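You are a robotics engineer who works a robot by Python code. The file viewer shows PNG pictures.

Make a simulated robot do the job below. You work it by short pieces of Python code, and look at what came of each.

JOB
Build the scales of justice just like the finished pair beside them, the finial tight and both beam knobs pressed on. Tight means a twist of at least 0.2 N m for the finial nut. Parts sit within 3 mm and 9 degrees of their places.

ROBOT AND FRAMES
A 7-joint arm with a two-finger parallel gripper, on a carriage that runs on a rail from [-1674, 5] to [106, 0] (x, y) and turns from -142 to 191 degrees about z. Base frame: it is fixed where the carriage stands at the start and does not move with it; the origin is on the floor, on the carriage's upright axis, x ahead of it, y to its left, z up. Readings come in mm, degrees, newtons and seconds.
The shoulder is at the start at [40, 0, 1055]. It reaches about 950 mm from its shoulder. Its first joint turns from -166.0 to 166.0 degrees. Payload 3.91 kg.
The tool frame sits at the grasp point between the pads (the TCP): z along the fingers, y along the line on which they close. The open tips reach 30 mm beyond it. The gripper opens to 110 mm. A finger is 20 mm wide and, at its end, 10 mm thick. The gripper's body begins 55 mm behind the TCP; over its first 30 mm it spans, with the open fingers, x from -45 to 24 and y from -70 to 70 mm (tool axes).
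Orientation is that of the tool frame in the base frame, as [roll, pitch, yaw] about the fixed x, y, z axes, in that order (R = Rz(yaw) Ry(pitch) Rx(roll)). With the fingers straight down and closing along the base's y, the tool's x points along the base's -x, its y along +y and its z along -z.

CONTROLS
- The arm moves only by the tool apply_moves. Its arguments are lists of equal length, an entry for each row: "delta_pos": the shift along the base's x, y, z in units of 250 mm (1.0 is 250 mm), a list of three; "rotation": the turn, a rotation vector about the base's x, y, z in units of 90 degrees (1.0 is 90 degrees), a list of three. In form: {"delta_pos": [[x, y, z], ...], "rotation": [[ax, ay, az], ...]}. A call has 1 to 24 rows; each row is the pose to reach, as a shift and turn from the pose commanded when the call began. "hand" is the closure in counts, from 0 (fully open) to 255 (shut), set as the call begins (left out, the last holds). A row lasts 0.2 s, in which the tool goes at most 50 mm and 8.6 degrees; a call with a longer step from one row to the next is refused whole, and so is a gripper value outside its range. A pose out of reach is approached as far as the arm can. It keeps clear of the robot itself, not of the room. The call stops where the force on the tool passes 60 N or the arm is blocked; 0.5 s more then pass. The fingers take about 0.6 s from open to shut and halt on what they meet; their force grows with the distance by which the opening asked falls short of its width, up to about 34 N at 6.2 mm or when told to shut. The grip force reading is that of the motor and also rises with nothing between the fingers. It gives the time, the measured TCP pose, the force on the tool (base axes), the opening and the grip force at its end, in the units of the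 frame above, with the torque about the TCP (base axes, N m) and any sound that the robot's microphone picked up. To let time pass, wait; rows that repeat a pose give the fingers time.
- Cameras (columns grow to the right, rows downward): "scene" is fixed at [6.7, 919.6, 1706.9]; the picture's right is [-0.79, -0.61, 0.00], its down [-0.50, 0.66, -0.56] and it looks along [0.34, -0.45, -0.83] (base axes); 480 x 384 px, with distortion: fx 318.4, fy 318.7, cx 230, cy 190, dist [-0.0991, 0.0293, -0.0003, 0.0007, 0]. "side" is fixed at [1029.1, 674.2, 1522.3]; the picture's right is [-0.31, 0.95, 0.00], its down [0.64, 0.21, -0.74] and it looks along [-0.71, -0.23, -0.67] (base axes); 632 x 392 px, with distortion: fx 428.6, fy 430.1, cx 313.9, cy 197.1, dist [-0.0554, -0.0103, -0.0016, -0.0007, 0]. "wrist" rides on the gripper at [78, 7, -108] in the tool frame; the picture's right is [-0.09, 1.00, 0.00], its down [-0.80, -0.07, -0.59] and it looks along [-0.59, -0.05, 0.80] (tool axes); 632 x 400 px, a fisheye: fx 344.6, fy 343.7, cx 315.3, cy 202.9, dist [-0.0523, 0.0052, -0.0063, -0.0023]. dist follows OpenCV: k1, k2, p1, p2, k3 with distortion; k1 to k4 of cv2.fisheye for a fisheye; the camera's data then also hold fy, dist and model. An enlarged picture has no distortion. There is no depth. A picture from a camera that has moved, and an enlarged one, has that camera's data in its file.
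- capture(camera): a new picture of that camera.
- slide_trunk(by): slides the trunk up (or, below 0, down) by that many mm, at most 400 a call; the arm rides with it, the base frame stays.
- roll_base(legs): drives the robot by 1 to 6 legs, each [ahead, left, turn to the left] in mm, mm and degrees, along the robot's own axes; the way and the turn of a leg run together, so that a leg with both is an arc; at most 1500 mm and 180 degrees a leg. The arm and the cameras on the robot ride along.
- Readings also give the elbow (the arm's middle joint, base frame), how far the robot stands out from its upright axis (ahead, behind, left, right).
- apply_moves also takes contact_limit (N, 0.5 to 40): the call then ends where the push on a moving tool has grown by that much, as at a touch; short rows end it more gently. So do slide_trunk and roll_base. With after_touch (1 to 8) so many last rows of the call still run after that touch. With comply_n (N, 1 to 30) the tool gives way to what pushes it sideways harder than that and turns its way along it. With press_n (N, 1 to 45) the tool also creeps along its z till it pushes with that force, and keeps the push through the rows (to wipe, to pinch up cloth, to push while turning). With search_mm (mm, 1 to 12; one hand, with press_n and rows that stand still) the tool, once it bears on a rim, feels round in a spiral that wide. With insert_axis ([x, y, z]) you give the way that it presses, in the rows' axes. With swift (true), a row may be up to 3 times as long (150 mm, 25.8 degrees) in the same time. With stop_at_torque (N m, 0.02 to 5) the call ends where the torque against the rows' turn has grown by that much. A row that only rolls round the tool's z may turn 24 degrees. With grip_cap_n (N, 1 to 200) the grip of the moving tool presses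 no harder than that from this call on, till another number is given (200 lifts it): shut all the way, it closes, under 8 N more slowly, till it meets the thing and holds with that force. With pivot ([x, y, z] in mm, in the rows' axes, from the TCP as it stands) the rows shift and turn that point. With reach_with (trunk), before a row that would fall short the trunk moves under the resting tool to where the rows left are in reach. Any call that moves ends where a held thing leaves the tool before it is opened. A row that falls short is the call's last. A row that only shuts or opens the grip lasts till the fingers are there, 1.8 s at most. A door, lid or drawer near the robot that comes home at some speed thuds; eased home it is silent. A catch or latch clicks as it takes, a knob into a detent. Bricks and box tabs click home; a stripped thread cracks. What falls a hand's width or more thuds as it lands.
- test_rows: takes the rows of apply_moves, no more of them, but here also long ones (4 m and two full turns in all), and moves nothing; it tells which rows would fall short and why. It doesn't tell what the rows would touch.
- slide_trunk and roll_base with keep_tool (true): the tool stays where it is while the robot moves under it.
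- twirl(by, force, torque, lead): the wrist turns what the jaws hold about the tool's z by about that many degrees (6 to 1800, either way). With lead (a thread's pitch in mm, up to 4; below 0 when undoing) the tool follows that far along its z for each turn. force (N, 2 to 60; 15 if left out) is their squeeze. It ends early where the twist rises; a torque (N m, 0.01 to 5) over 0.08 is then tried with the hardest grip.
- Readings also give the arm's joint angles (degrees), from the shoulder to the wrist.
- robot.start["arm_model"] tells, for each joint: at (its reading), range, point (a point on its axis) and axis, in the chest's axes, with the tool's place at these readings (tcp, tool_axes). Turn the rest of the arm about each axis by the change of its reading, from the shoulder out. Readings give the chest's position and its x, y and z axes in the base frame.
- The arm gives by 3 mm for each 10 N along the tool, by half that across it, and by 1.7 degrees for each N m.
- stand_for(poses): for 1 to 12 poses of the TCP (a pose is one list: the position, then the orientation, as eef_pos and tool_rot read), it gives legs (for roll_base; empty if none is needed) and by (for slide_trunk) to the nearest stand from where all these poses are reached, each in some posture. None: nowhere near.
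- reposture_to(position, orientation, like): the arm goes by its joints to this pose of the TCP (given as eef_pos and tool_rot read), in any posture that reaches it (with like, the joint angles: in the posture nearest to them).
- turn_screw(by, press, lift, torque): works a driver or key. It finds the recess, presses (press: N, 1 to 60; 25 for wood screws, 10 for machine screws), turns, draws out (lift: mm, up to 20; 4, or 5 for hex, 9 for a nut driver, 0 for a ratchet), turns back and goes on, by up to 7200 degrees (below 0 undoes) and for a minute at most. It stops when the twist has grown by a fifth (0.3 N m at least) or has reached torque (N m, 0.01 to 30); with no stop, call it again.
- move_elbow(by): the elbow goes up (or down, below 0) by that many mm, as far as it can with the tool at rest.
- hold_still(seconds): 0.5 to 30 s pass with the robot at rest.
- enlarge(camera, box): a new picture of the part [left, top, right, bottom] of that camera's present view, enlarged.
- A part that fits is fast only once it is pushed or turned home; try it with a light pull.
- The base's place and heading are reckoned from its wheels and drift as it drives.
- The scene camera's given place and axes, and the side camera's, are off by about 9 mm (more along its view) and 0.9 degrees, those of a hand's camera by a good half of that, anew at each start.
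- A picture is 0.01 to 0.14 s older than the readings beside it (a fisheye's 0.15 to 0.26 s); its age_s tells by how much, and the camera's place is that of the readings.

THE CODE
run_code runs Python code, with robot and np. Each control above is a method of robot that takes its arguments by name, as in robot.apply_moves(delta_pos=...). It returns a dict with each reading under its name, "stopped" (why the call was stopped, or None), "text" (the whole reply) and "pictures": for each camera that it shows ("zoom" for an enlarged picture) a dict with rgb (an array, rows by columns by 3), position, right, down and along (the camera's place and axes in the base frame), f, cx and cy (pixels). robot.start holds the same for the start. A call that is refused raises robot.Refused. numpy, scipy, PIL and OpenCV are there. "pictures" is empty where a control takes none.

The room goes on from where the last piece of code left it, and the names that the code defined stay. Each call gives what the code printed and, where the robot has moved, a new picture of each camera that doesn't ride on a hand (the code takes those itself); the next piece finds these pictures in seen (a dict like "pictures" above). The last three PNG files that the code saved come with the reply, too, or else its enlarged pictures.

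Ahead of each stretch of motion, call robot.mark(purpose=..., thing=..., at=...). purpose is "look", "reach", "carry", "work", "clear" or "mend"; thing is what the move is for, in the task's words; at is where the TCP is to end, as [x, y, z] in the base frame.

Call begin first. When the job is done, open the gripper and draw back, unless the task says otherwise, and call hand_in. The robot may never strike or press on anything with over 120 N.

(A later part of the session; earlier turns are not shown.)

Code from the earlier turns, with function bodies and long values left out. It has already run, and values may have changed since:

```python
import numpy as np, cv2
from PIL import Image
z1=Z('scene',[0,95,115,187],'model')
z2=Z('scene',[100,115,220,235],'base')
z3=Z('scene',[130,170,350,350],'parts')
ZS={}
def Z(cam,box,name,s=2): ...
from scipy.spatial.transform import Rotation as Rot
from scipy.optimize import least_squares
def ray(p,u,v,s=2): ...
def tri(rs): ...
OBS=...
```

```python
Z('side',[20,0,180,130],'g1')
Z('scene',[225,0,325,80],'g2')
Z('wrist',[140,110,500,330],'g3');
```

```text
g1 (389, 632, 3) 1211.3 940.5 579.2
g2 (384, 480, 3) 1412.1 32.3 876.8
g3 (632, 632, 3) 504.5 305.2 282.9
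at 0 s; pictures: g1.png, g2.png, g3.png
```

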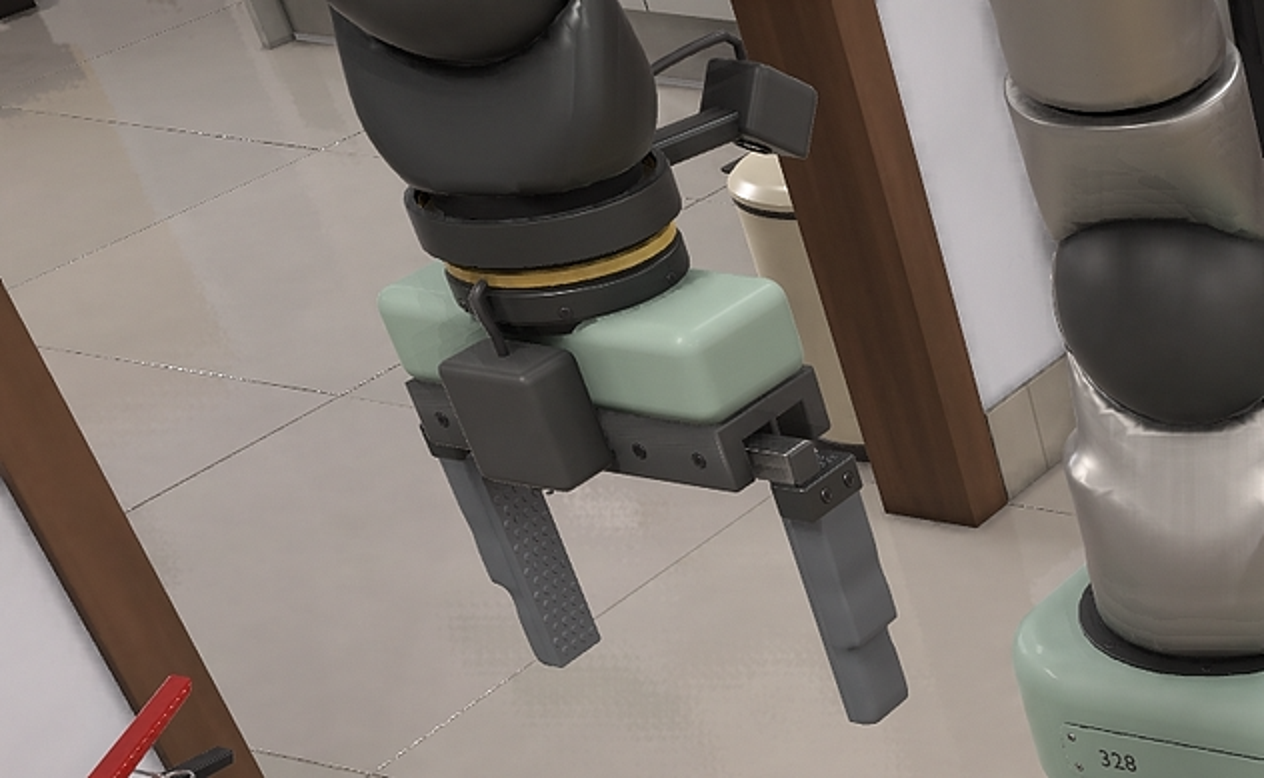

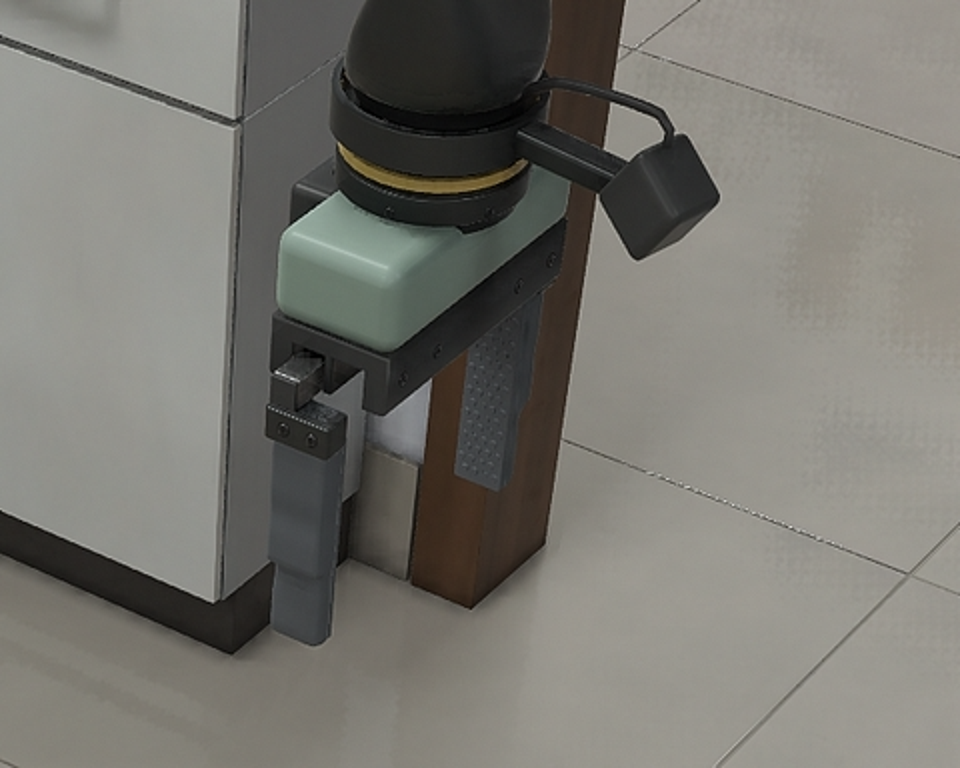

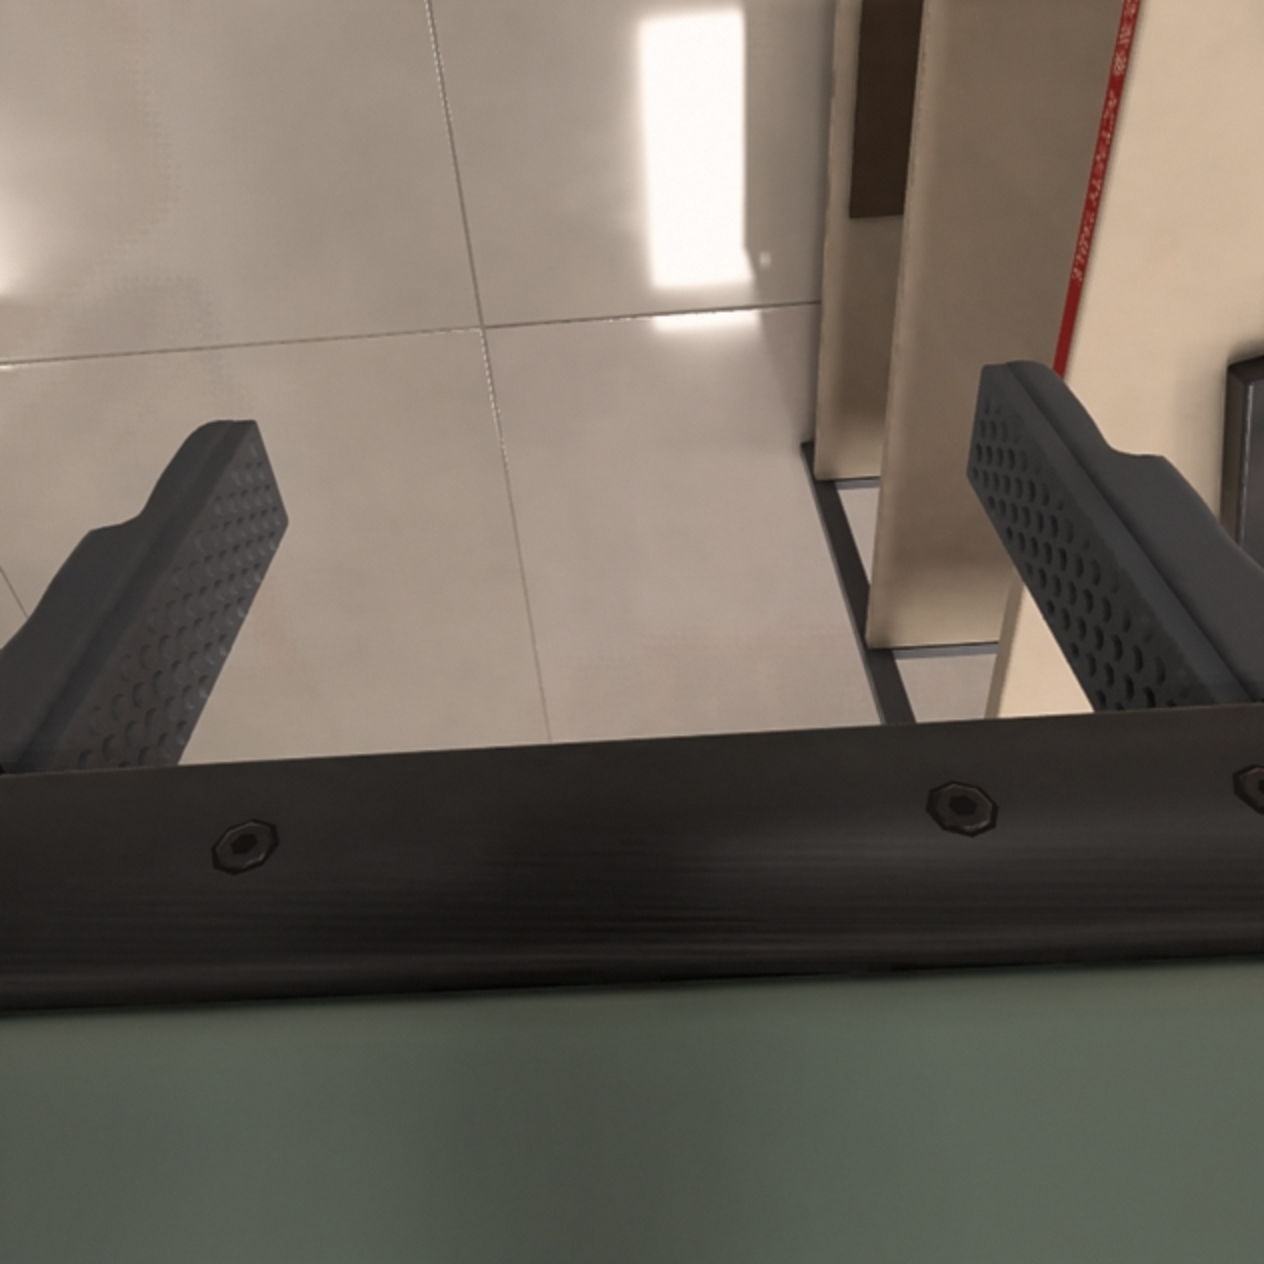

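```python
Z('side',[375,135,475,200],'s4')
Z('side',[412,208,517,276],'s5')
Z('side',[330,170,435,255],'s6');
```

```text
s4 (389, 632, 3) 2552.8 -350.9 371.4
s5 (389, 632, 3) 2413.6 -543.3 -61.9
s6 (389, 632, 3) 1957.6 0.6 123.6
at 0 s; pictures: s4.png, s5.png, s6.png
```

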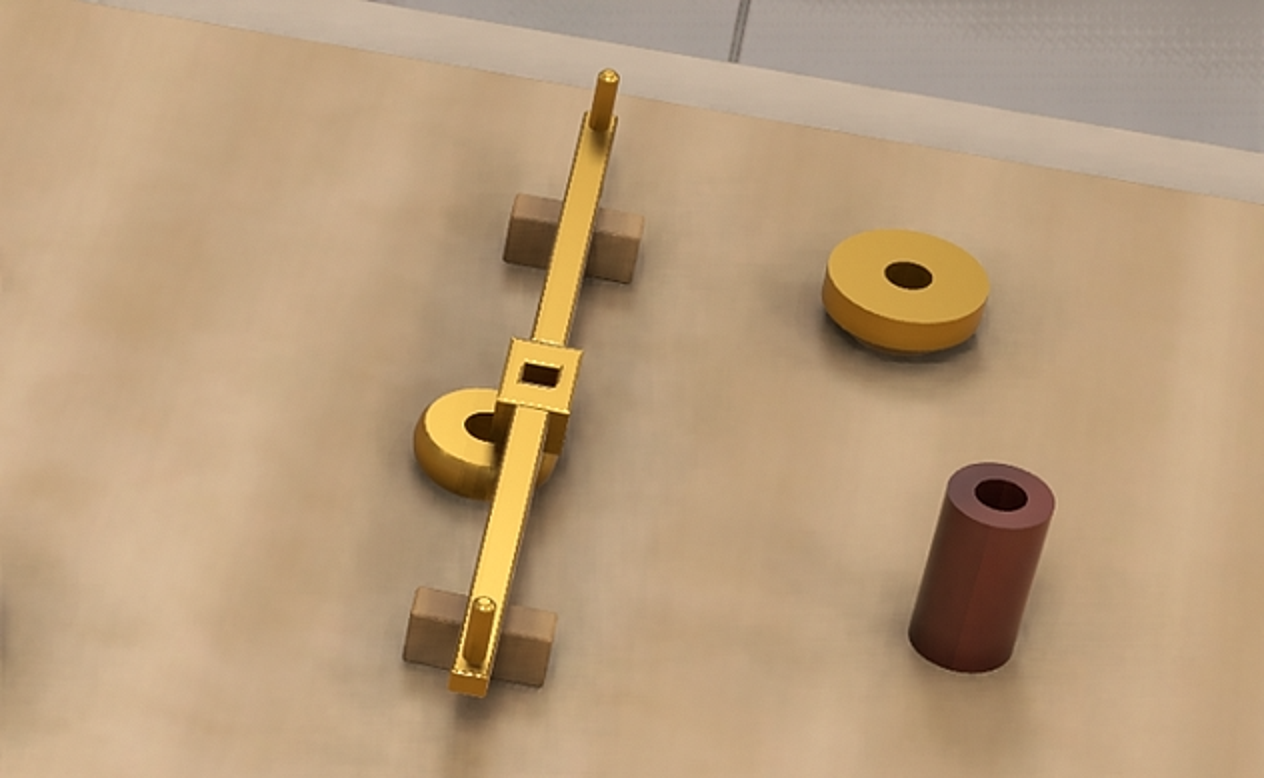

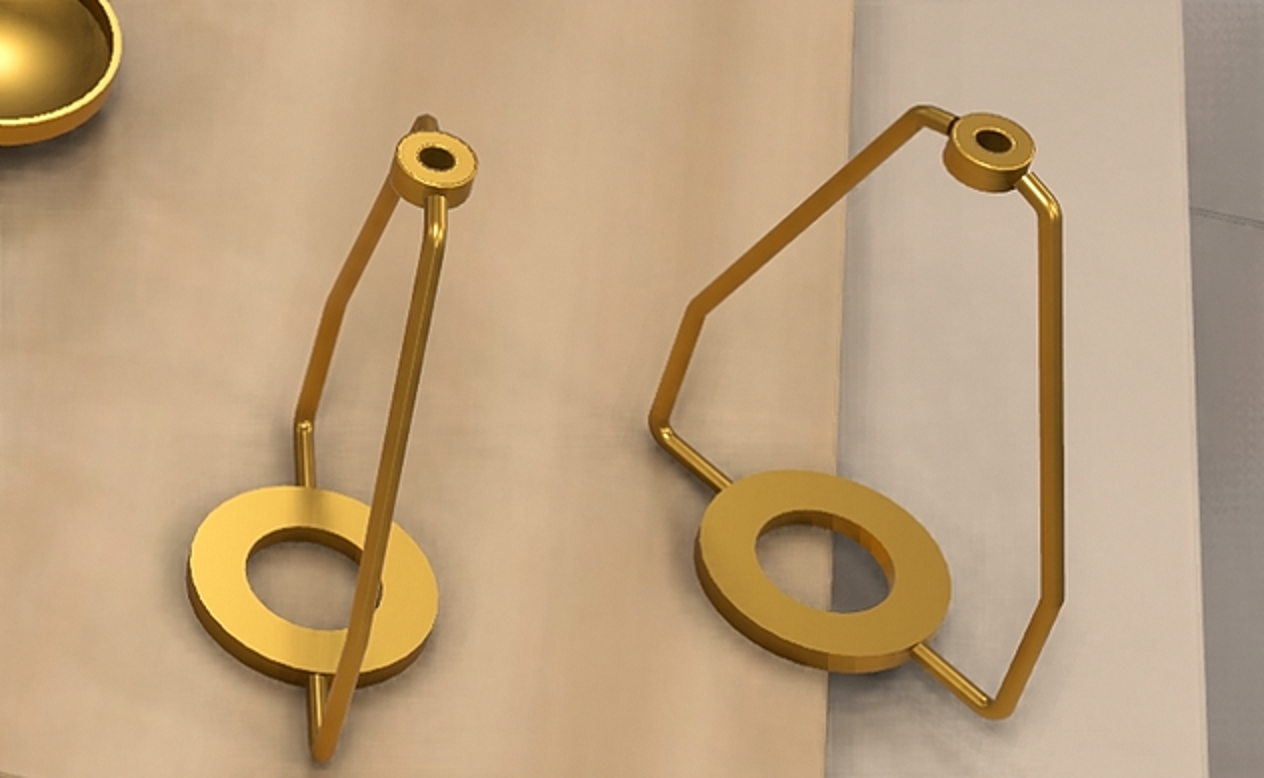

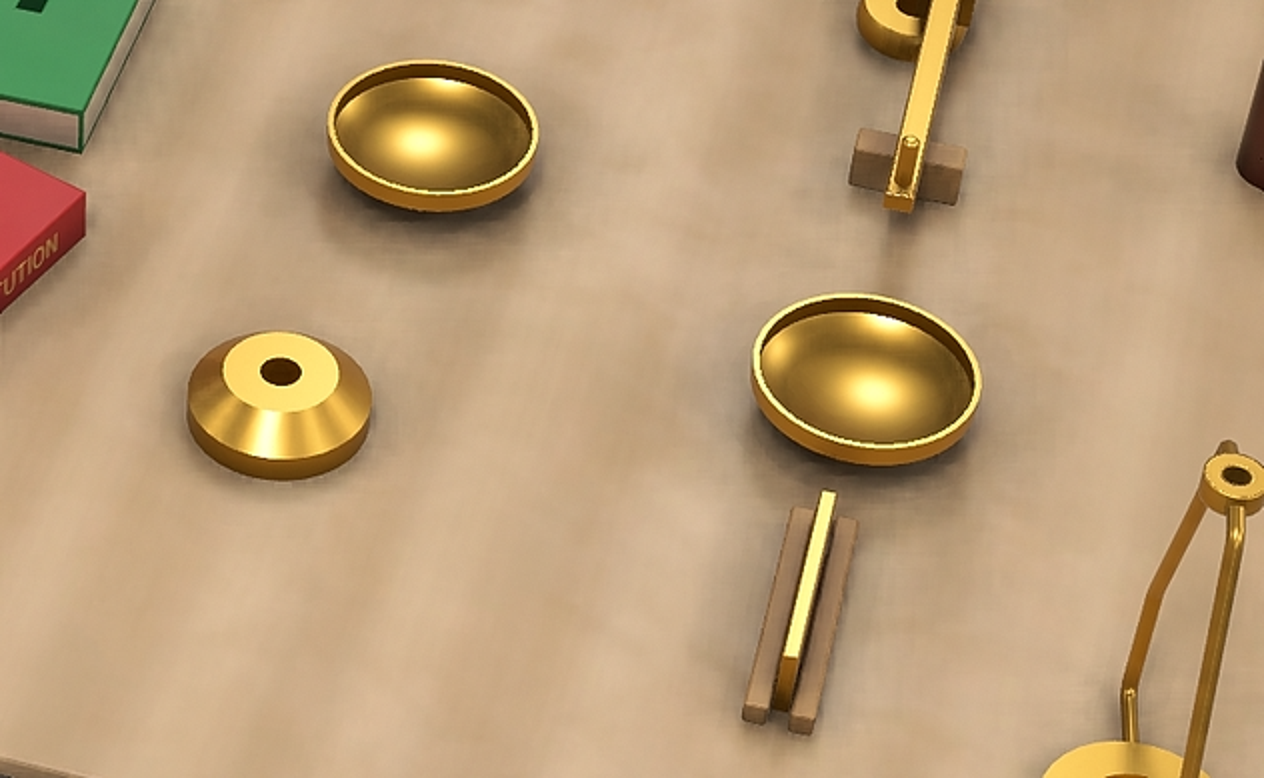

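```python
def RT(rpy): return Rot.from_euler('xyz',rpy,degrees=True).as_matrix()
def proj(p,X,s=2):
    X=np.atleast_2d(X)-p['position']
    z=X@p['along']
    u=p['cx']+p['f']*(X@p['right'])/z; v=p['cy']+p['f']*(X@p['down'])/z
    return np.stack([(u+.5)*s-.5,(v+.5)*s-.5],1)
st=robot.start
R0=RT(st['tool_rot']);P0=np.array(st['eef_pos'])
tips=np.array([[10,-54.9,30],[-10,-54.9,30],[10,54.9,30],[-10,54.9,30]])
for n in ['g1','g2','g3']:
    print(n,proj(ZS[n],P0+tips@R0.T))
w=ZS['g3']
print(R0.T@(w['position']-P0),R0.T@w['right'],R0.T@w['down'],R0.T@w['along'])
for i in range(3):
    r=robot.capture(camera='wrist');p=r['pictures']['wrist'];print(p['position'],p['along']*100,[ (k,r[k]) for k in r if k not in('pictures','text')])
print(r['text'])
Z('wrist',[165,145,225,205],'g4');Z('wrist',[415,128,475,188],'g5');
```

```text
g1 [[597.25 619.51]
 [555.93 648.87]
 [878.71 672.41]
 [841.21 703.67]]
g2 [[507.74 473.49]
 [462.15 454.91]
 [339.71 615.15]
 [293.05 594.68]]
g3 [[254.28 420.71]
 [289.87 526.83]
 [971.8  362.98]
 [956.34 476.91]]
[  79.99    6.51 -109.37] [-0.09  1.   -0.  ] [-0.8  -0.07 -0.6 ] [-0.59 -0.05  0.8 ]
[ 402.9  105.1 1251.4] [ 59.19  -5.18 -80.43] [('stopped', None), ('taken', '')]
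[ 402.9  105.1 1251.4] [ 59.19  -5.18 -80.43] [('stopped', None), ('taken', '')]
[ 402.9  105.1 1251.4] [ 59.19  -5.18 -80.43] [('stopped', None), ('taken', '')]
taken
g4 (632, 632, 3) 2357.6 1195.9 525.4
g5 (632, 632, 3) 2357.6 -646.9 655.0
at 0 s; pictures: g4.png, g5.png
```

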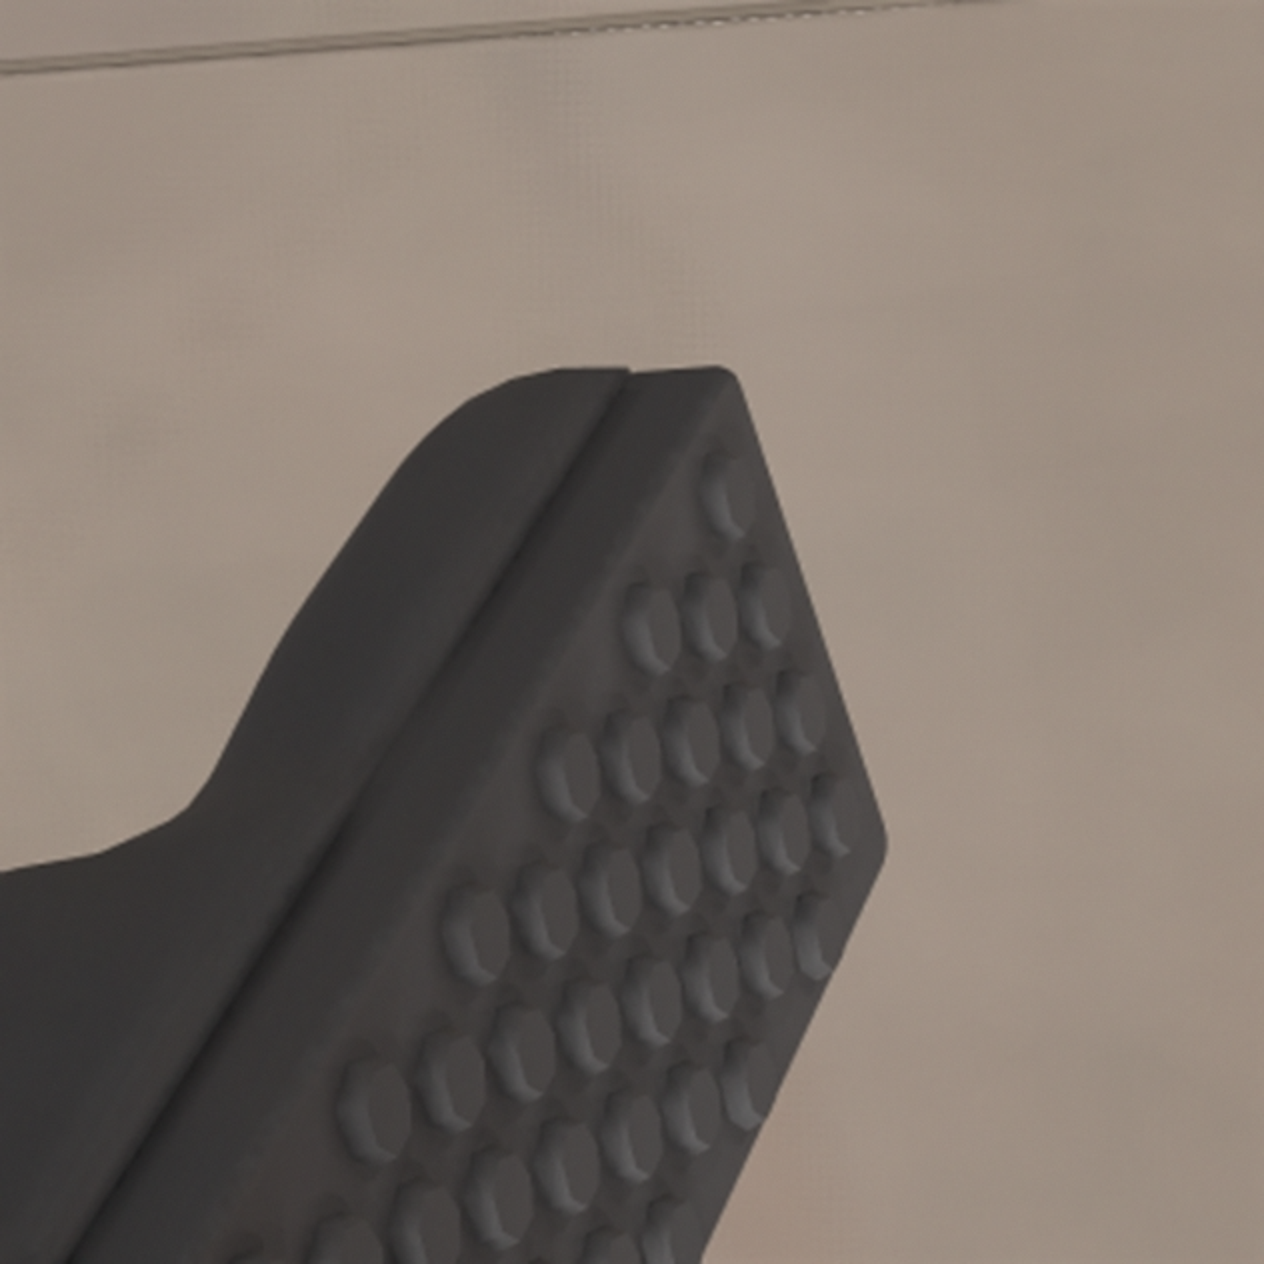

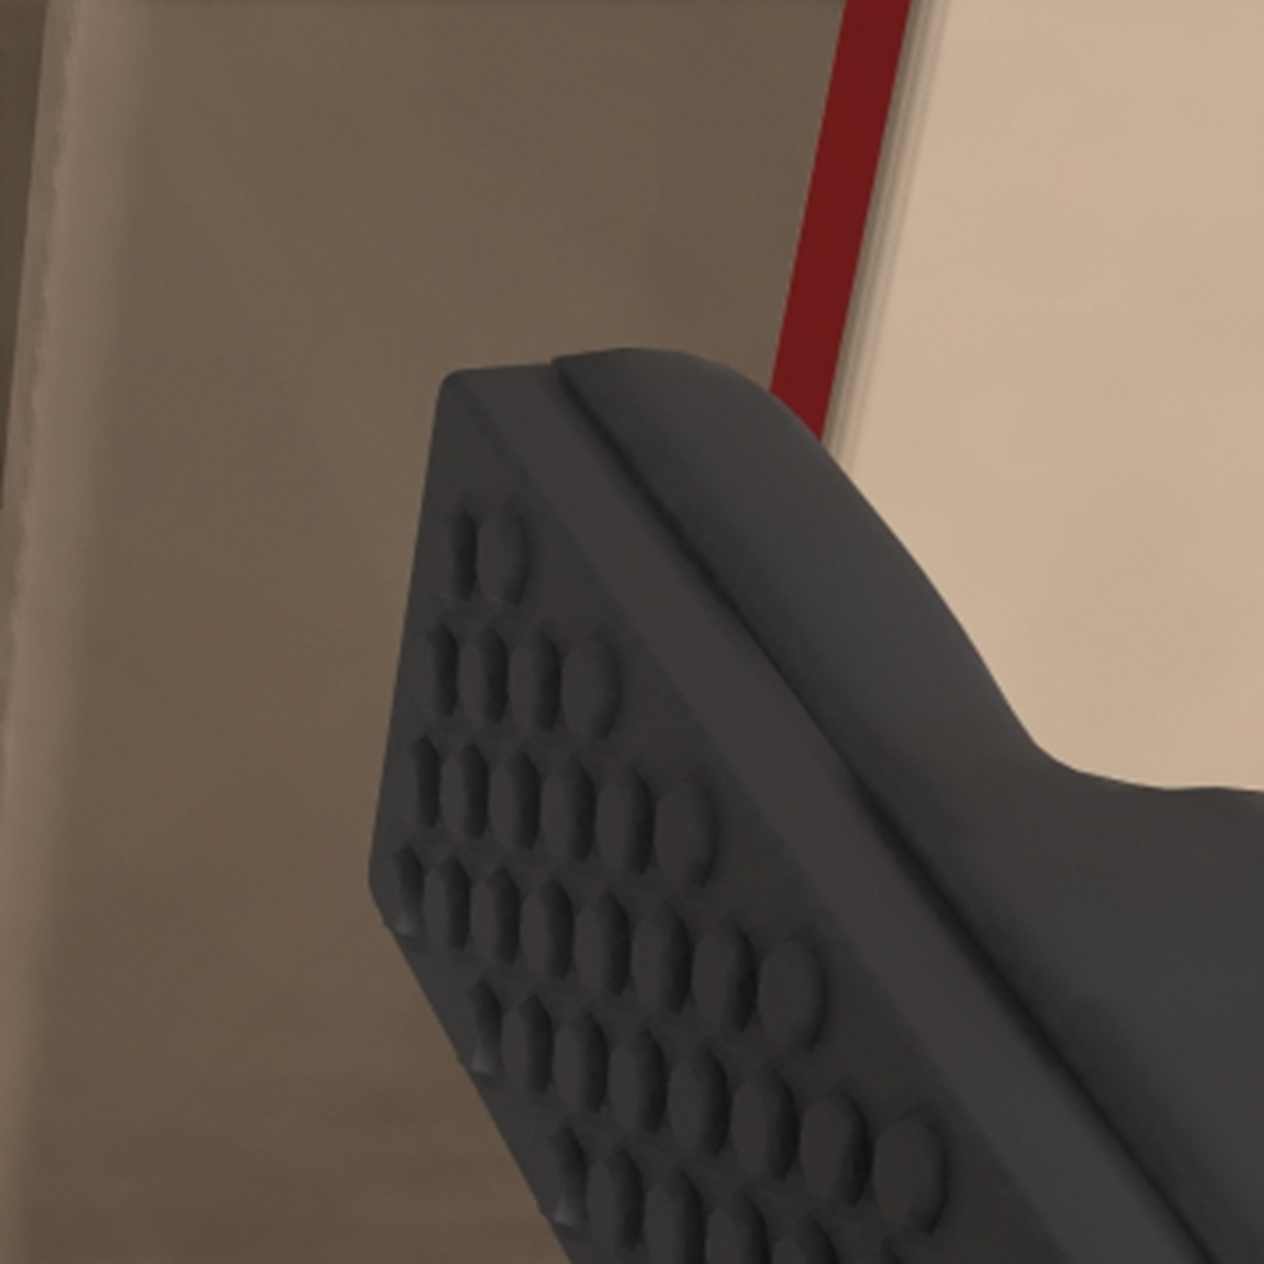

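```python
for n,p in ZS.items():
    pos=p['position']
    p['cam']='scene' if abs(pos[2]-1706.9)<1 else 'side' if abs(pos[2]-1522.3)<1 else 'wrist'
    if p['cam']=='wrist': p['view']=0
OBS['rodtop'].append(('b1',394,77))
OBS['base1'].append(('b1',767,276));OBS['base2'].append(('b1',464,709));OBS['base3'].append(('b1',213,610))
OBS['base4']=[('b1',540,198),('s3',89,629)]
OBS['rodbot']=[('b1',512,438),('s3',485,484),('w2',438,681)]
OBS['slot1']=[('b1',434,338),('s3',373,629),('w2',329,831)]
OBS['slot2']=[('b1',353,440),('s3',560,644),('w2',508,786)]
OBS['beam_hole'].append(('s4',540,374));OBS['upcol'].append(('s4',1001,495));OBS['cap'].append(('s4',908,275))
OBS['h1top'].append(('s5',436,158));OBS['h2top'].append(('s5',993,140));OBS['h1ring'].append(('s5',314,579));OBS['h2ring'].append(('s5',825,562))
OBS['foot'].append(('s6',281,371))
OBS['m_fin']=[('m1',351,139),('w1',827,983)]
OBS['m_k1']=[('m1',700,234),('w1',843,808)]
OBS['m_k2']=[('m1',71,138),('w1',730,1028)]
OBS['m_w1']=[('m1',842,469),('w1',550,550)]
OBS['m_w2']=[('m1',254,376),('w1',503,785)]
OBS['m_b1']=[('m2',933,375),('w1',116,320)]
OBS['m_b2']=[('m2',774,654),('w1',426,221)]
TOOLOBS=[('g4',734,364,[10,-54.9,30]),('g4',891,848,[-10,-54.9,30]),('g5',443,371,[10,54.9,30]),('g5',367,886,[-10,54.9,30])]
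FIX=[('g1',599,640,P0+R0@tips[0]),('g1',557,667,P0+R0@tips[1]),('g2',500,491,P0+R0@tips[0]),('g2',455,475,P0+R0@tips[1])]
FIX+= [(n,u,v,P0+R0@np.array(X)) for n,u,v,X in TOOLOBS]
def corr(p,c):
    # c: 3 trans (cam axes, mm), 3 rot (cam axes, deg)
    Rm=np.stack([p['right'],p['down'],p['along']],1)
    U,_,Vt=np.linalg.svd(Rm);Rm=U@Vt
    q=dict(p);q['position']=p['position']+Rm@c[:3]
    R2=Rm@Rot.from_rotvec(np.radians(c[3:])).as_matrix()
    q['right'],q['down'],q['along']=R2.T
    return q
names=list(OBS)
X0=np.array([tri([ray(ZS[n],u,v) for n,u,v in OBS[k]])[0] for k in names])
def resid(x):
    C={'scene':x[0:6],'side':x[6:12],'wrist':x[12:18]};X=dict(zip(names,x[18:].reshape(-1,3)))
    Q={n:corr(p,C[p['cam']]) for n,p in ZS.items()}
    r=[]
    for k in names:
        for n,u,v in OBS[k]: r+=list((proj(Q[n],X[k])[0]-[u,v])/1.5)
    for n,u,v,Xk in FIX: r+=list((proj(Q[n],Xk)[0]-[u,v])/(3 if n in('g1','g2') else 12))
    r+=list(x[0:3]/7)+list(x[3:6]/.6)+list(x[6:9]/7)+list(x[9:12]/.6)+list(x[12:15]/3)+list(x[15:18]/.35)
    r+=list((X['rodtop']-X['rodbot'])[:2]/.7)+list((X['h1top']-X['h1ring'])[:2]/.4)+list((X['h2top']-X['h2ring'])[:2]/.4)
    for grp in [['red_hole','red_c1','red_c2','red_c3','red_c4'],['green_hole','green_c1','green_c2','green_c3','green_c4'],['blue_hole','blue_c1','blue_c2','blue_c3','blue_c4'],['base1','base2','base3','base4','m_b1','m_b2'],['board1','board2'],['knob1','knob2'],['pan1','pan2'],['h1top','h2top'],['m_k1','m_k2'],['m_w1','m_w2']]:
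        zz=np.array([X[k][2] for k in grp]);r+=list((zz-zz.mean())/.3)
    return np.array(r)
sol=least_squares(resid,np.r_[np.zeros(18),X0.ravel()],loss='soft_l1')
print(sol.x[:18].reshape(3,6),np.sqrt(np.mean(sol.fun**2)))
CC={'scene':sol.x[0:6],'side':sol.x[6:12],'wrist':sol.x[12:18]}
PT=dict(zip(names,sol.x[18:].reshape(-1,3)))
def Q(n): return corr(ZS[n],CC[ZS[n]['cam']])
for k in names: print(k,PT[k],[np.round(proj(Q(n),PT[k])[0]-[u,v],1).tolist() for n,u,v in OBS[k]])
for n,u,v,Xk in FIX: print(n,proj(Q(n),Xk)[0]-[u,v])
```

```text
[[-2.23 -4.07  3.09  0.24  0.02  0.56]
 [ 0.77 -0.35  4.11  0.31 -0.21  0.23]
 [-1.49  0.4   1.52  0.14  0.23 -0.18]] 0.5559262719879952
red_hole [299.6  404.56 825.11] [[0.4, 0.4], [0.5, 0.7], [-0.5, 0.1]]
red_c1 [339.43 361.35 824.87] [[0.1, 0.1], [-1.3, -0.8], [1.2, 0.4]]
red_c2 [356.92 413.94 824.91] [[1.0, -1.4], [0.9, 4.3], [1.0, 0.1]]
red_c3 [259.37 446.83 825.02] [[-0.3, 0.9], [-1.0, -0.9], [-0.2, 0.1]]
red_c4 [241.71 395.19 824.95] [[-0.1, -0.5], [0.9, 0.4], [-0.2, -0.3]]
green_hole [185.27 408.71 824.88] [[0.3, -0.1], [0.3, 1.1]]
green_c1 [226.97 381.19 824.86] [[-1.1, 0.3], [-0.4, -0.7], [-0.6, -0.5]]
green_c2 [226.74 436.9  824.76] [[0.4, -1.3], [1.0, 2.5], [0.4, -0.2]]
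green_c3 [143.43 437.17 824.86] [[0.5, -0.5], [1.7, 1.6]]
green_c4 [143.41 381.54 824.85] [[0.1, -0.1], [0.3, 0.4]]
blue_hole [ 26.15 408.93 825.56] [[-0.1, 0.2], [-0.5, 0.0]]
blue_c1 [ 72.29 381.54 825.5 ] [[-0.5, 0.3], [-0.8, -3.0]]
blue_c2 [ 72.57 437.64 825.55] [[-0.0, 0.2], [-0.3, 0.0]]
blue_c3 [-20.04 437.36 825.55] [[0.3, -0.3], [0.7, 0.9]]
blue_c4 [-20.55 381.7  825.53] [[-0.2, 0.2], [-0.5, -0.5]]
foot [311.87 515.52 825.66] [[-0.1, 0.3], [0.5, 0.2], [-0.1, 0.2], [-0.4, -0.5]]
fin_tip [478.89 575.08 838.08] [[-0.2, -0.1], [0.2, -0.2], [-0.1, -0.1]]
beam_hole [ 96.35 657.39 830.98] [[0.1, -0.1], [0.4, 0.0], [-0.1, 0.0]]
pin1 [196.18 656.53 844.41] [[0.1, -0.1], [0.2, 0.1]]
pin2 [ -3.19 657.11 844.33] [[-0.0, 0.0], [-0.1, -0.0]]
upcol [132.65 754.55 848.53] [[0.1, -0.1], [0.5, 0.3], [-0.1, -0.1]]
cap [ 23.14 731.97 822.71] [[-0.0, 0.0], [0.2, 0.3], [-0.1, -0.1]]
h1top [385.09 740.76 925.78] [[-0.2, 0.2], [0.3, 0.5], [-0.2, -0.2]]
h2top [351.61 832.24 925.76] [[-0.4, 0.0], [0.4, 0.1], [-0.4, -0.1]]
h1ring [385.11 740.79 813.62] [[0.7, -0.4], [1.0, 3.3], [0.0, -0.4]]
h2ring [351.69 832.25 813.5 ] [[0.7, -0.2], [0.3, 2.3], [0.3, -0.5]]
w1top [-36.   330.14 831.45] [[-0.1, 0.1], [-0.3, -0.2]]
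knob1 [115.25 412.63 822.67] [[-0.2, 0.3], [-0.6, -0.3]]
knob2 [ 79.09 511.75 822.66] [[-0.2, 0.2], [-0.5, -0.4]]
pan1 [206.03 530.79 825.73] [[0.3, -0.3], [0.5, 0.5]]
pan2 [267.3  658.71 825.72] [[-0.0, -0.0], [0.0, -0.1]]
board1 [442.09 359.01 808.16] [[0.4, 0.2], [0.1, -0.9], [0.4, 2.1]]
board2 [-52.19 359.57 808.26] [[-0.2, 0.7], [-2.7, -0.0]]
rodtop [ 660.8   519.47 1035.26] [[-0.6, 1.2], [0.4, 0.1], [0.3, 0.0]]
base1 [636.83 382.64 822.85] [[-0.5, -1.0], [0.1, -0.2], [-1.5, -0.2]]
base2 [580.28 631.79 822.75] [[-2.0, -0.8], [0.6, -0.4], [-6.1, -0.5]]
base3 [696.1  658.88 823.1 ] [[-0.3, 0.3], [-0.7, -0.8], [-0.4, 1.0]]
base4 [752.28 409.18 823.03] [[1.3, 0.7], [0.0, 0.9]]
rodbot [661.23 519.48 824.36] [[-0.2, -0.5], [1.1, -0.7], [-0.6, -0.4]]
slot1 [725.56 502.07 829.19] [[-0.2, 0.0], [-0.7, 0.1], [0.4, -0.5]]
slot2 [710.93 564.06 829.57] [[0.0, 0.7], [1.5, -1.2], [-1.7, 4.0]]
m_fin [ 963.05  689.84 1060.65] [[-0.1, -0.2], [0.0, -0.2]]
m_k1 [ 871.67  648.21 1044.6 ] [[0.1, 0.1], [0.0, 0.3]]
m_k2 [1052.05  732.6  1044.64] [[0.0, 0.3], [-0.1, 0.2]]
m_w1 [872.4  647.35 949.44] [[-0.2, -0.1], [-0.1, -0.4]]
m_w2 [1052.91  732.43  949.39] [[0.1, 0.1], [0.1, 0.4]]
m_b1 [874.45 576.34 823.02] [[0.1, 1.5], [-0.8, 0.7]]
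m_b2 [823.67 683.59 822.8 ] [[-0.2, -2.3], [0.8, -0.9]]
g1 [ 0.26 -2.13]
g1 [0.82 0.42]
g2 [ 0.59 -0.03]
g2 [-0.28 -2.21]
g4 [ 2.68 -6.59]
g4 [ 9.83 12.18]
g5 [ -4.45 -14.14]
g5 [-7.11  8.44]
at 0 s; pictures: none, as the robot has not moved
```

```python
def QQ(n): return Q(n)
def onz(n,u,v,z):
    o,d=ray(Q(n),u,v);return o+d*(z-o[2])/d[2]
def T(*obs):
    X,e=tri([ray(Q(n),u,v) for n,u,v in obs]);return X,e
def rad(n,u,v,c):  # distance of ray from vertical axis through c, and z there
    o,d=ray(Q(n),u,v);dh=d[:2]/np.linalg.norm(d[:2]);t=(np.array(c[:2])-o[:2])@dh/np.linalg.norm(d[:2])
    X=o+d*t;return round(float(np.linalg.norm(X[:2]-c[:2])),2),round(float(X[2]),1)
def zfront(n,u,v,c,r): # z where ray hits cylinder of radius r around c (front)
    o,d=ray(Q(n),u,v);oc=o[:2]-np.array(c[:2]);a=d[:2]@d[:2];b=2*oc@d[:2];cc=oc@oc-r*r
    t=(-b-np.sqrt(b*b-4*a*cc))/(2*a);return round(float((o+d*t)[2]),1)
print('foot',rad('s6',188,408,PT['foot']),rad('s6',373,405,PT['foot']),'top',rad('s6',222,371,PT['foot']),rad('s6',339,371,PT['foot']),'hole',rad('s6',260,371,PT['foot']),rad('s6',302,371,PT['foot']),zfront('s6',281,459,PT['foot'],24),zfront('s6',281,480,PT['foot'],24))
print('pan',rad('s6',751,370,PT['pan2']),rad('s6',982,383,PT['pan2']),zfront('s6',868,449,PT['pan2'],29),zfront('s6',868,465,PT['pan2'],29))
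print('cap',rad('s4',826,270,PT['cap']),rad('s4',990,283,PT['cap']),'hole',rad('s4',884,273,PT['cap']),rad('s4',932,277,PT['cap']),zfront('s4',900,322,PT['cap'],19),zfront('s4',898,350,PT['cap'],19))
print('upcol',rad('s4',947,490,PT['upcol']),rad('s4',1055,502,PT['upcol']),'hole',rad('s4',975,492,PT['upcol']),rad('s4',1027,498,PT['upcol']),zfront('s4',958,671,PT['upcol'],11.5))
print('ring',T(('s4',488,426),('a3',464,262)),onz('s4',415,440,813),onz('s4',470,498,809),onz('a3',463,216,815))
print('hub',[onz('s4',u,v,831) for u,v in[(511,339),(583,349),(569,413),(496,402)]],[onz('s4',u,v,831) for u,v in[(525,364),(561,368),(557,385),(520,380)]])
print('blocks',T(('s4',417,587),('a3',283,105)),T(('s4',558,613),('a3',227,181)),T(('s4',516,193),('a3',684,396)),T(('s4',645,214),('a3',628,476)))
print('beam end',T(('s4',451,672),('a3',194,74)),T(('s4',488,676),('a3',181,94)),T(('s4',585,113),('a3',771,494)))
print('h1',T(('s5',304,424),('a4',626,351)),T(('s5',322,750),('a4',402,225)),T(('s5',336,305),('a4',617,308)),T(('s5',426,123),('a4',485,147)),T(('s5',433,238),('a4',399,101)))
print('h2',T(('s5',659,426),('a4',519,578)),T(('s5',998,710),('a4',219,645)),T(('s5',698,309),('a4',504,538)),T(('s5',1053,600),('a4',185,608)),T(('s5',922,113),('a4',336,464)),T(('s5',1050,213),('a4',220,488)))
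print('h eye',rad('s5',395,152,PT['h1top']),rad('s5',479,164,PT['h1top']),rad('s5',417,155,PT['h1top']),rad('s5',455,161,PT['h1top']),zfront('s5',985,191,PT['h2top'],8))
print('h ring',rad('s5',188,565,PT['h1ring']),rad('s5',438,598,PT['h1ring']),rad('s5',245,570,PT['h1ring']),zfront('s5',820,672,PT['h2ring'],26))
print('plate',T(('s6',822,490),('a5',319,512)),T(('s6',836,492),('a5',313,519)),T(('s6',783,656),('a5',180,411)),T(('s6',797,658),('a5',174,418)))
print('holder',T(('s6',743,706),('a5',186,406)),T(('s6',812,719),('a5',151,443)))
print('w lying',T(('s3',308,50),('w2',178,200)),T(('s1',293,702),('w2',178,200)))
print('lowcol',onz('s3',1131,450,865))
Z('scene',[95,195,175,245],'c1');Z('side',[385,315,470,370],'c2');Z('side',[245,232,370,295],'c3');
```

```text
foot (23.39, 811.0) (24.23, 816.1) top (15.01, 824.5) (14.9, 827.0) hole (5.27, 825.1) (5.47, 826.0) 817.5 810.0
pan (28.64, 819.7) (28.71, 830.5) 826.4 820.8
cap (17.75, 819.6) (17.75, 825.3) hole (5.18, 821.9) (5.22, 823.5) 823.0 815.3
upcol (10.63, 846.6) (10.68, 850.1) hole (5.13, 847.7) (5.14, 849.3) 809.6
ring (array([101.55, 648.25, 818.5 ]), [0.4, 0.4]) [104.4  633.75 813.  ] [116.1  648.16 809.  ] [110.07 634.89 815.  ]
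hub [array([ 85.55, 649.6 , 831.  ]), array([ 84.45, 665.24, 831.  ]), array([108.4 , 665.26, 831.  ]), array([109.25, 649.6 , 831.  ])] [array([ 93.73, 653.78, 831.  ]), array([ 92.81, 661.51, 831.  ]), array([ 99.2 , 661.47, 831.  ]), array([ 99.82, 653.51, 831.  ])]
blocks (array([173.83, 643.11, 828.05]), [0.6, 0.6]) (array([173.55, 672.91, 827.94]), [1.2, 1.2]) (array([ 25.65, 643.66, 827.82]), [0.7, 0.7]) (array([ 26.9 , 673.28, 828.97]), [1.1, 1.1])
beam end (array([201.97, 653.37, 830.83]), [0.0, 0.0]) (array([201.29, 660.97, 831.03]), [0.2, 0.2]) (array([ -9.05, 653.9 , 829.78]), [0.2, 0.2])
h1 (array([345.41, 735.47, 812.6 ]), [0.4, 0.4]) (array([423.99, 746.43, 811.69]), [0.0, 0.0]) (array([343.82, 734.86, 844.89]), [0.2, 0.2]) (array([371.65, 738.87, 921.03]), [0.1, 0.1]) (array([399.11, 742.59, 920.28]), [0.1, 0.1])
h2 (array([325.08, 801.15, 812.54]), [0.3, 0.3]) (array([377.66, 863.54, 812.23]), [0.1, 0.1]) (array([324.32, 800.43, 845.  ]), [0.2, 0.2]) (array([378.53, 864.15, 844.78]), [0.1, 0.1]) (array([342.5 , 821.85, 920.62]), [0.1, 0.1]) (array([361.06, 843.15, 920.26]), [0.0, 0.0])
h eye (6.74, 924.6) (7.09, 927.2) (3.1, 925.2) (3.18, 926.3) 920.9
h ring (22.66, 807.7) (22.08, 819.4) (12.4, 810.5) 811.5
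plate (array([316.04, 654.66, 828.55]), [0.1, 0.1]) (array([315.94, 657.89, 828.87]), [0.2, 0.2]) (array([373.88, 654.57, 828.54]), [0.0, 0.0]) (array([373.7 , 657.74, 828.78]), [0.1, 0.1])
holder (array([379.35, 647.76, 814.34]), [0.0, 0.0]) (array([379.34, 664.39, 815.15]), [0.3, 0.3])
w lying (array([487.06, 374.1 , 813.82]), [1.1, 1.1]) (array([487.  , 374.49, 813.46]), [1.3, 1.3])
lowcol [604.53 732.99 865.  ]
c1 (384, 480, 3) 1846.0 799.7 14.5
c2 (389, 632, 3) 2898.6 -465.2 -801.0
c3 (389, 632, 3) 2156.4 348.2 -139.7
at 0 s; pictures: c1.png, c2.png, c3.png
```

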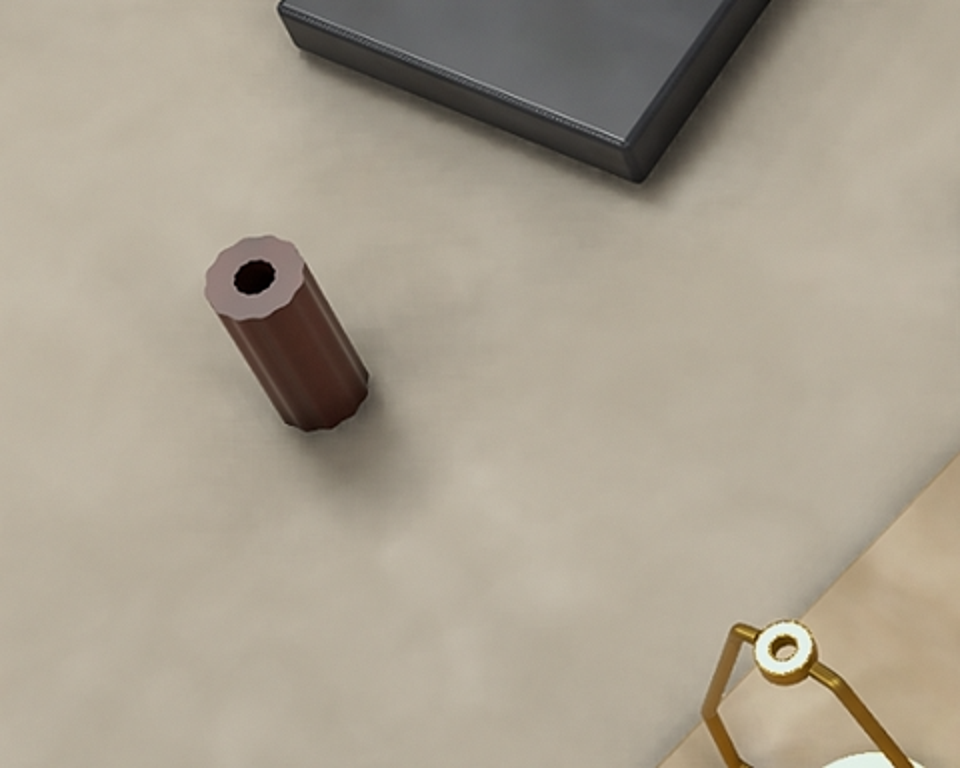

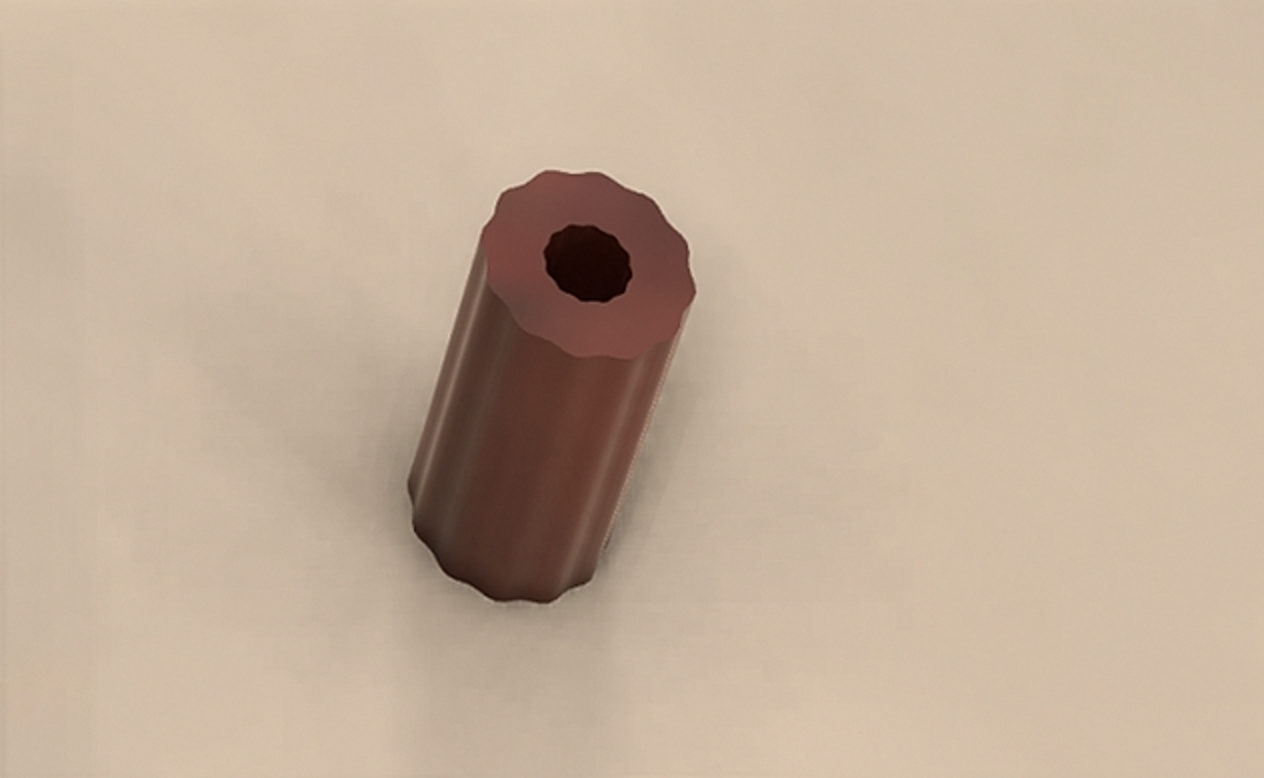

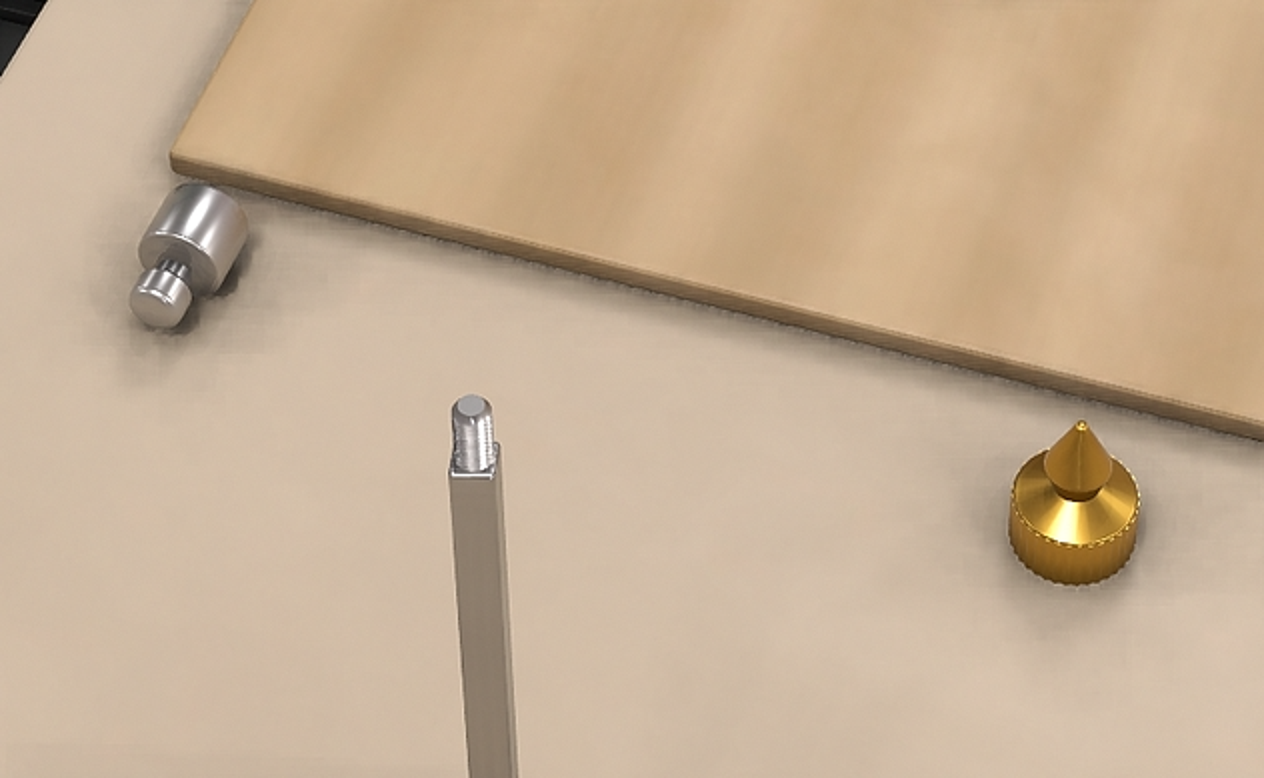

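```python
def Z(cam,box,name,s=2,save=True):
    r=robot.enlarge(camera=cam,box=[int(round(b)) for b in box])
    p=r['pictures']['zoom'];p['cam']=cam
    if save:
        im=Image.fromarray(p['rgb']); im=im.resize((im.width*s,im.height*s),Image.BICUBIC); im.save(name+'.png')
    ZS[name]=p
    return p
for n in['c1','c2','c3']: ZS[n]['cam']='scene' if n=='c1' else 'side'
PT['lowcol'],e=T(('c1',255,277),('c2',588,263));print('lowcol',PT['lowcol'],e,rad('c2',481,240,PT['lowcol']),rad('c2',696,285,PT['lowcol']),rad('c2',544,253,PT['lowcol']),zfront('c2',530,602,PT['lowcol'],12.5))
print('rod',rad('c3',449,472,PT['rodtop']),rad('c3',501,447,PT['rodtop']),zfront('c3',472,477,PT['rodtop'],3.5),rad('c3',452,410,PT['rodtop']),rad('c3',492,410,PT['rodtop']))
print('fin',rad('c3',1012,495,PT['fin_tip']),rad('c3',1141,500,PT['fin_tip']),zfront('c3',1078,547,PT['fin_tip'],11),zfront('c3',1076,586,PT['fin_tip'],11))
c=PT['m_fin']
print('model ring',rad('m1',481,420,c),rad('m1',590,392,c),'upper col',rad('m1',465,368,c),rad('m1',535,338,c),'lower',rad('m1',555,520,c),rad('m1',635,488,c),'cap',rad('m1',375,290,c),'foot',rad('m1',578,615,c))
print('model books', [onz('m2',u,v,z) for u,v,z in[(256,410,872),(498,450,872),(535,485,856),(266,440,856),(571,518,840),(277,470,840),(651,393,840),(49,526,823),(774,654,823)]])
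print('model pan',T(('m3',453,558),('w1',458,745)), rad('m3',297,610,PT['m_k2']),rad('m3',612,510,PT['m_k2']))
Z('scene',[315,110,435,235],'ch1');Z('side',[150,60,300,160],'ch2');Z('wrist',[548,245,598,295],'mw');
```

```text
lowcol [603.19 733.32 862.78] [0.1, 0.1] (13.04, 859.3) (12.71, 867.7) (5.4, 861.3) 800.9
rod (3.5, 1020.7) (4.24, 1025.6) 1023.5 (2.46, 1034.7) (3.25, 1034.0)
fin (12.82, 812.8) (13.38, 815.5) 811.7 798.8
model ring (14.58, 959.6) (15.76, 952.1) upper col (9.86, 978.3) (11.19, 977.6) lower (13.72, 914.9) (11.16, 912.6) cap (17.78, 1014.6) foot (24.5, 878.3)
model books [array([987.7 , 733.09, 872.  ]), array([912.13, 697.33, 872.  ]), array([907.68, 695.04, 856.  ]), array([992.72, 735.18, 856.  ]), array([903.69, 692.48, 840.  ]), array([997.13, 737.21, 840.  ]), array([926.88, 643.44, 840.  ]), array([1055.59,  792.72,  823.  ]), array([822.7 , 684.18, 823.  ])]
model pan (array([1054.9 ,  731.12,  929.57]), [0.1, 0.1]) (27.45, 937.4) (30.19, 925.8)
at 0 s; pictures: ch1.png, ch2.png, mw.png
```

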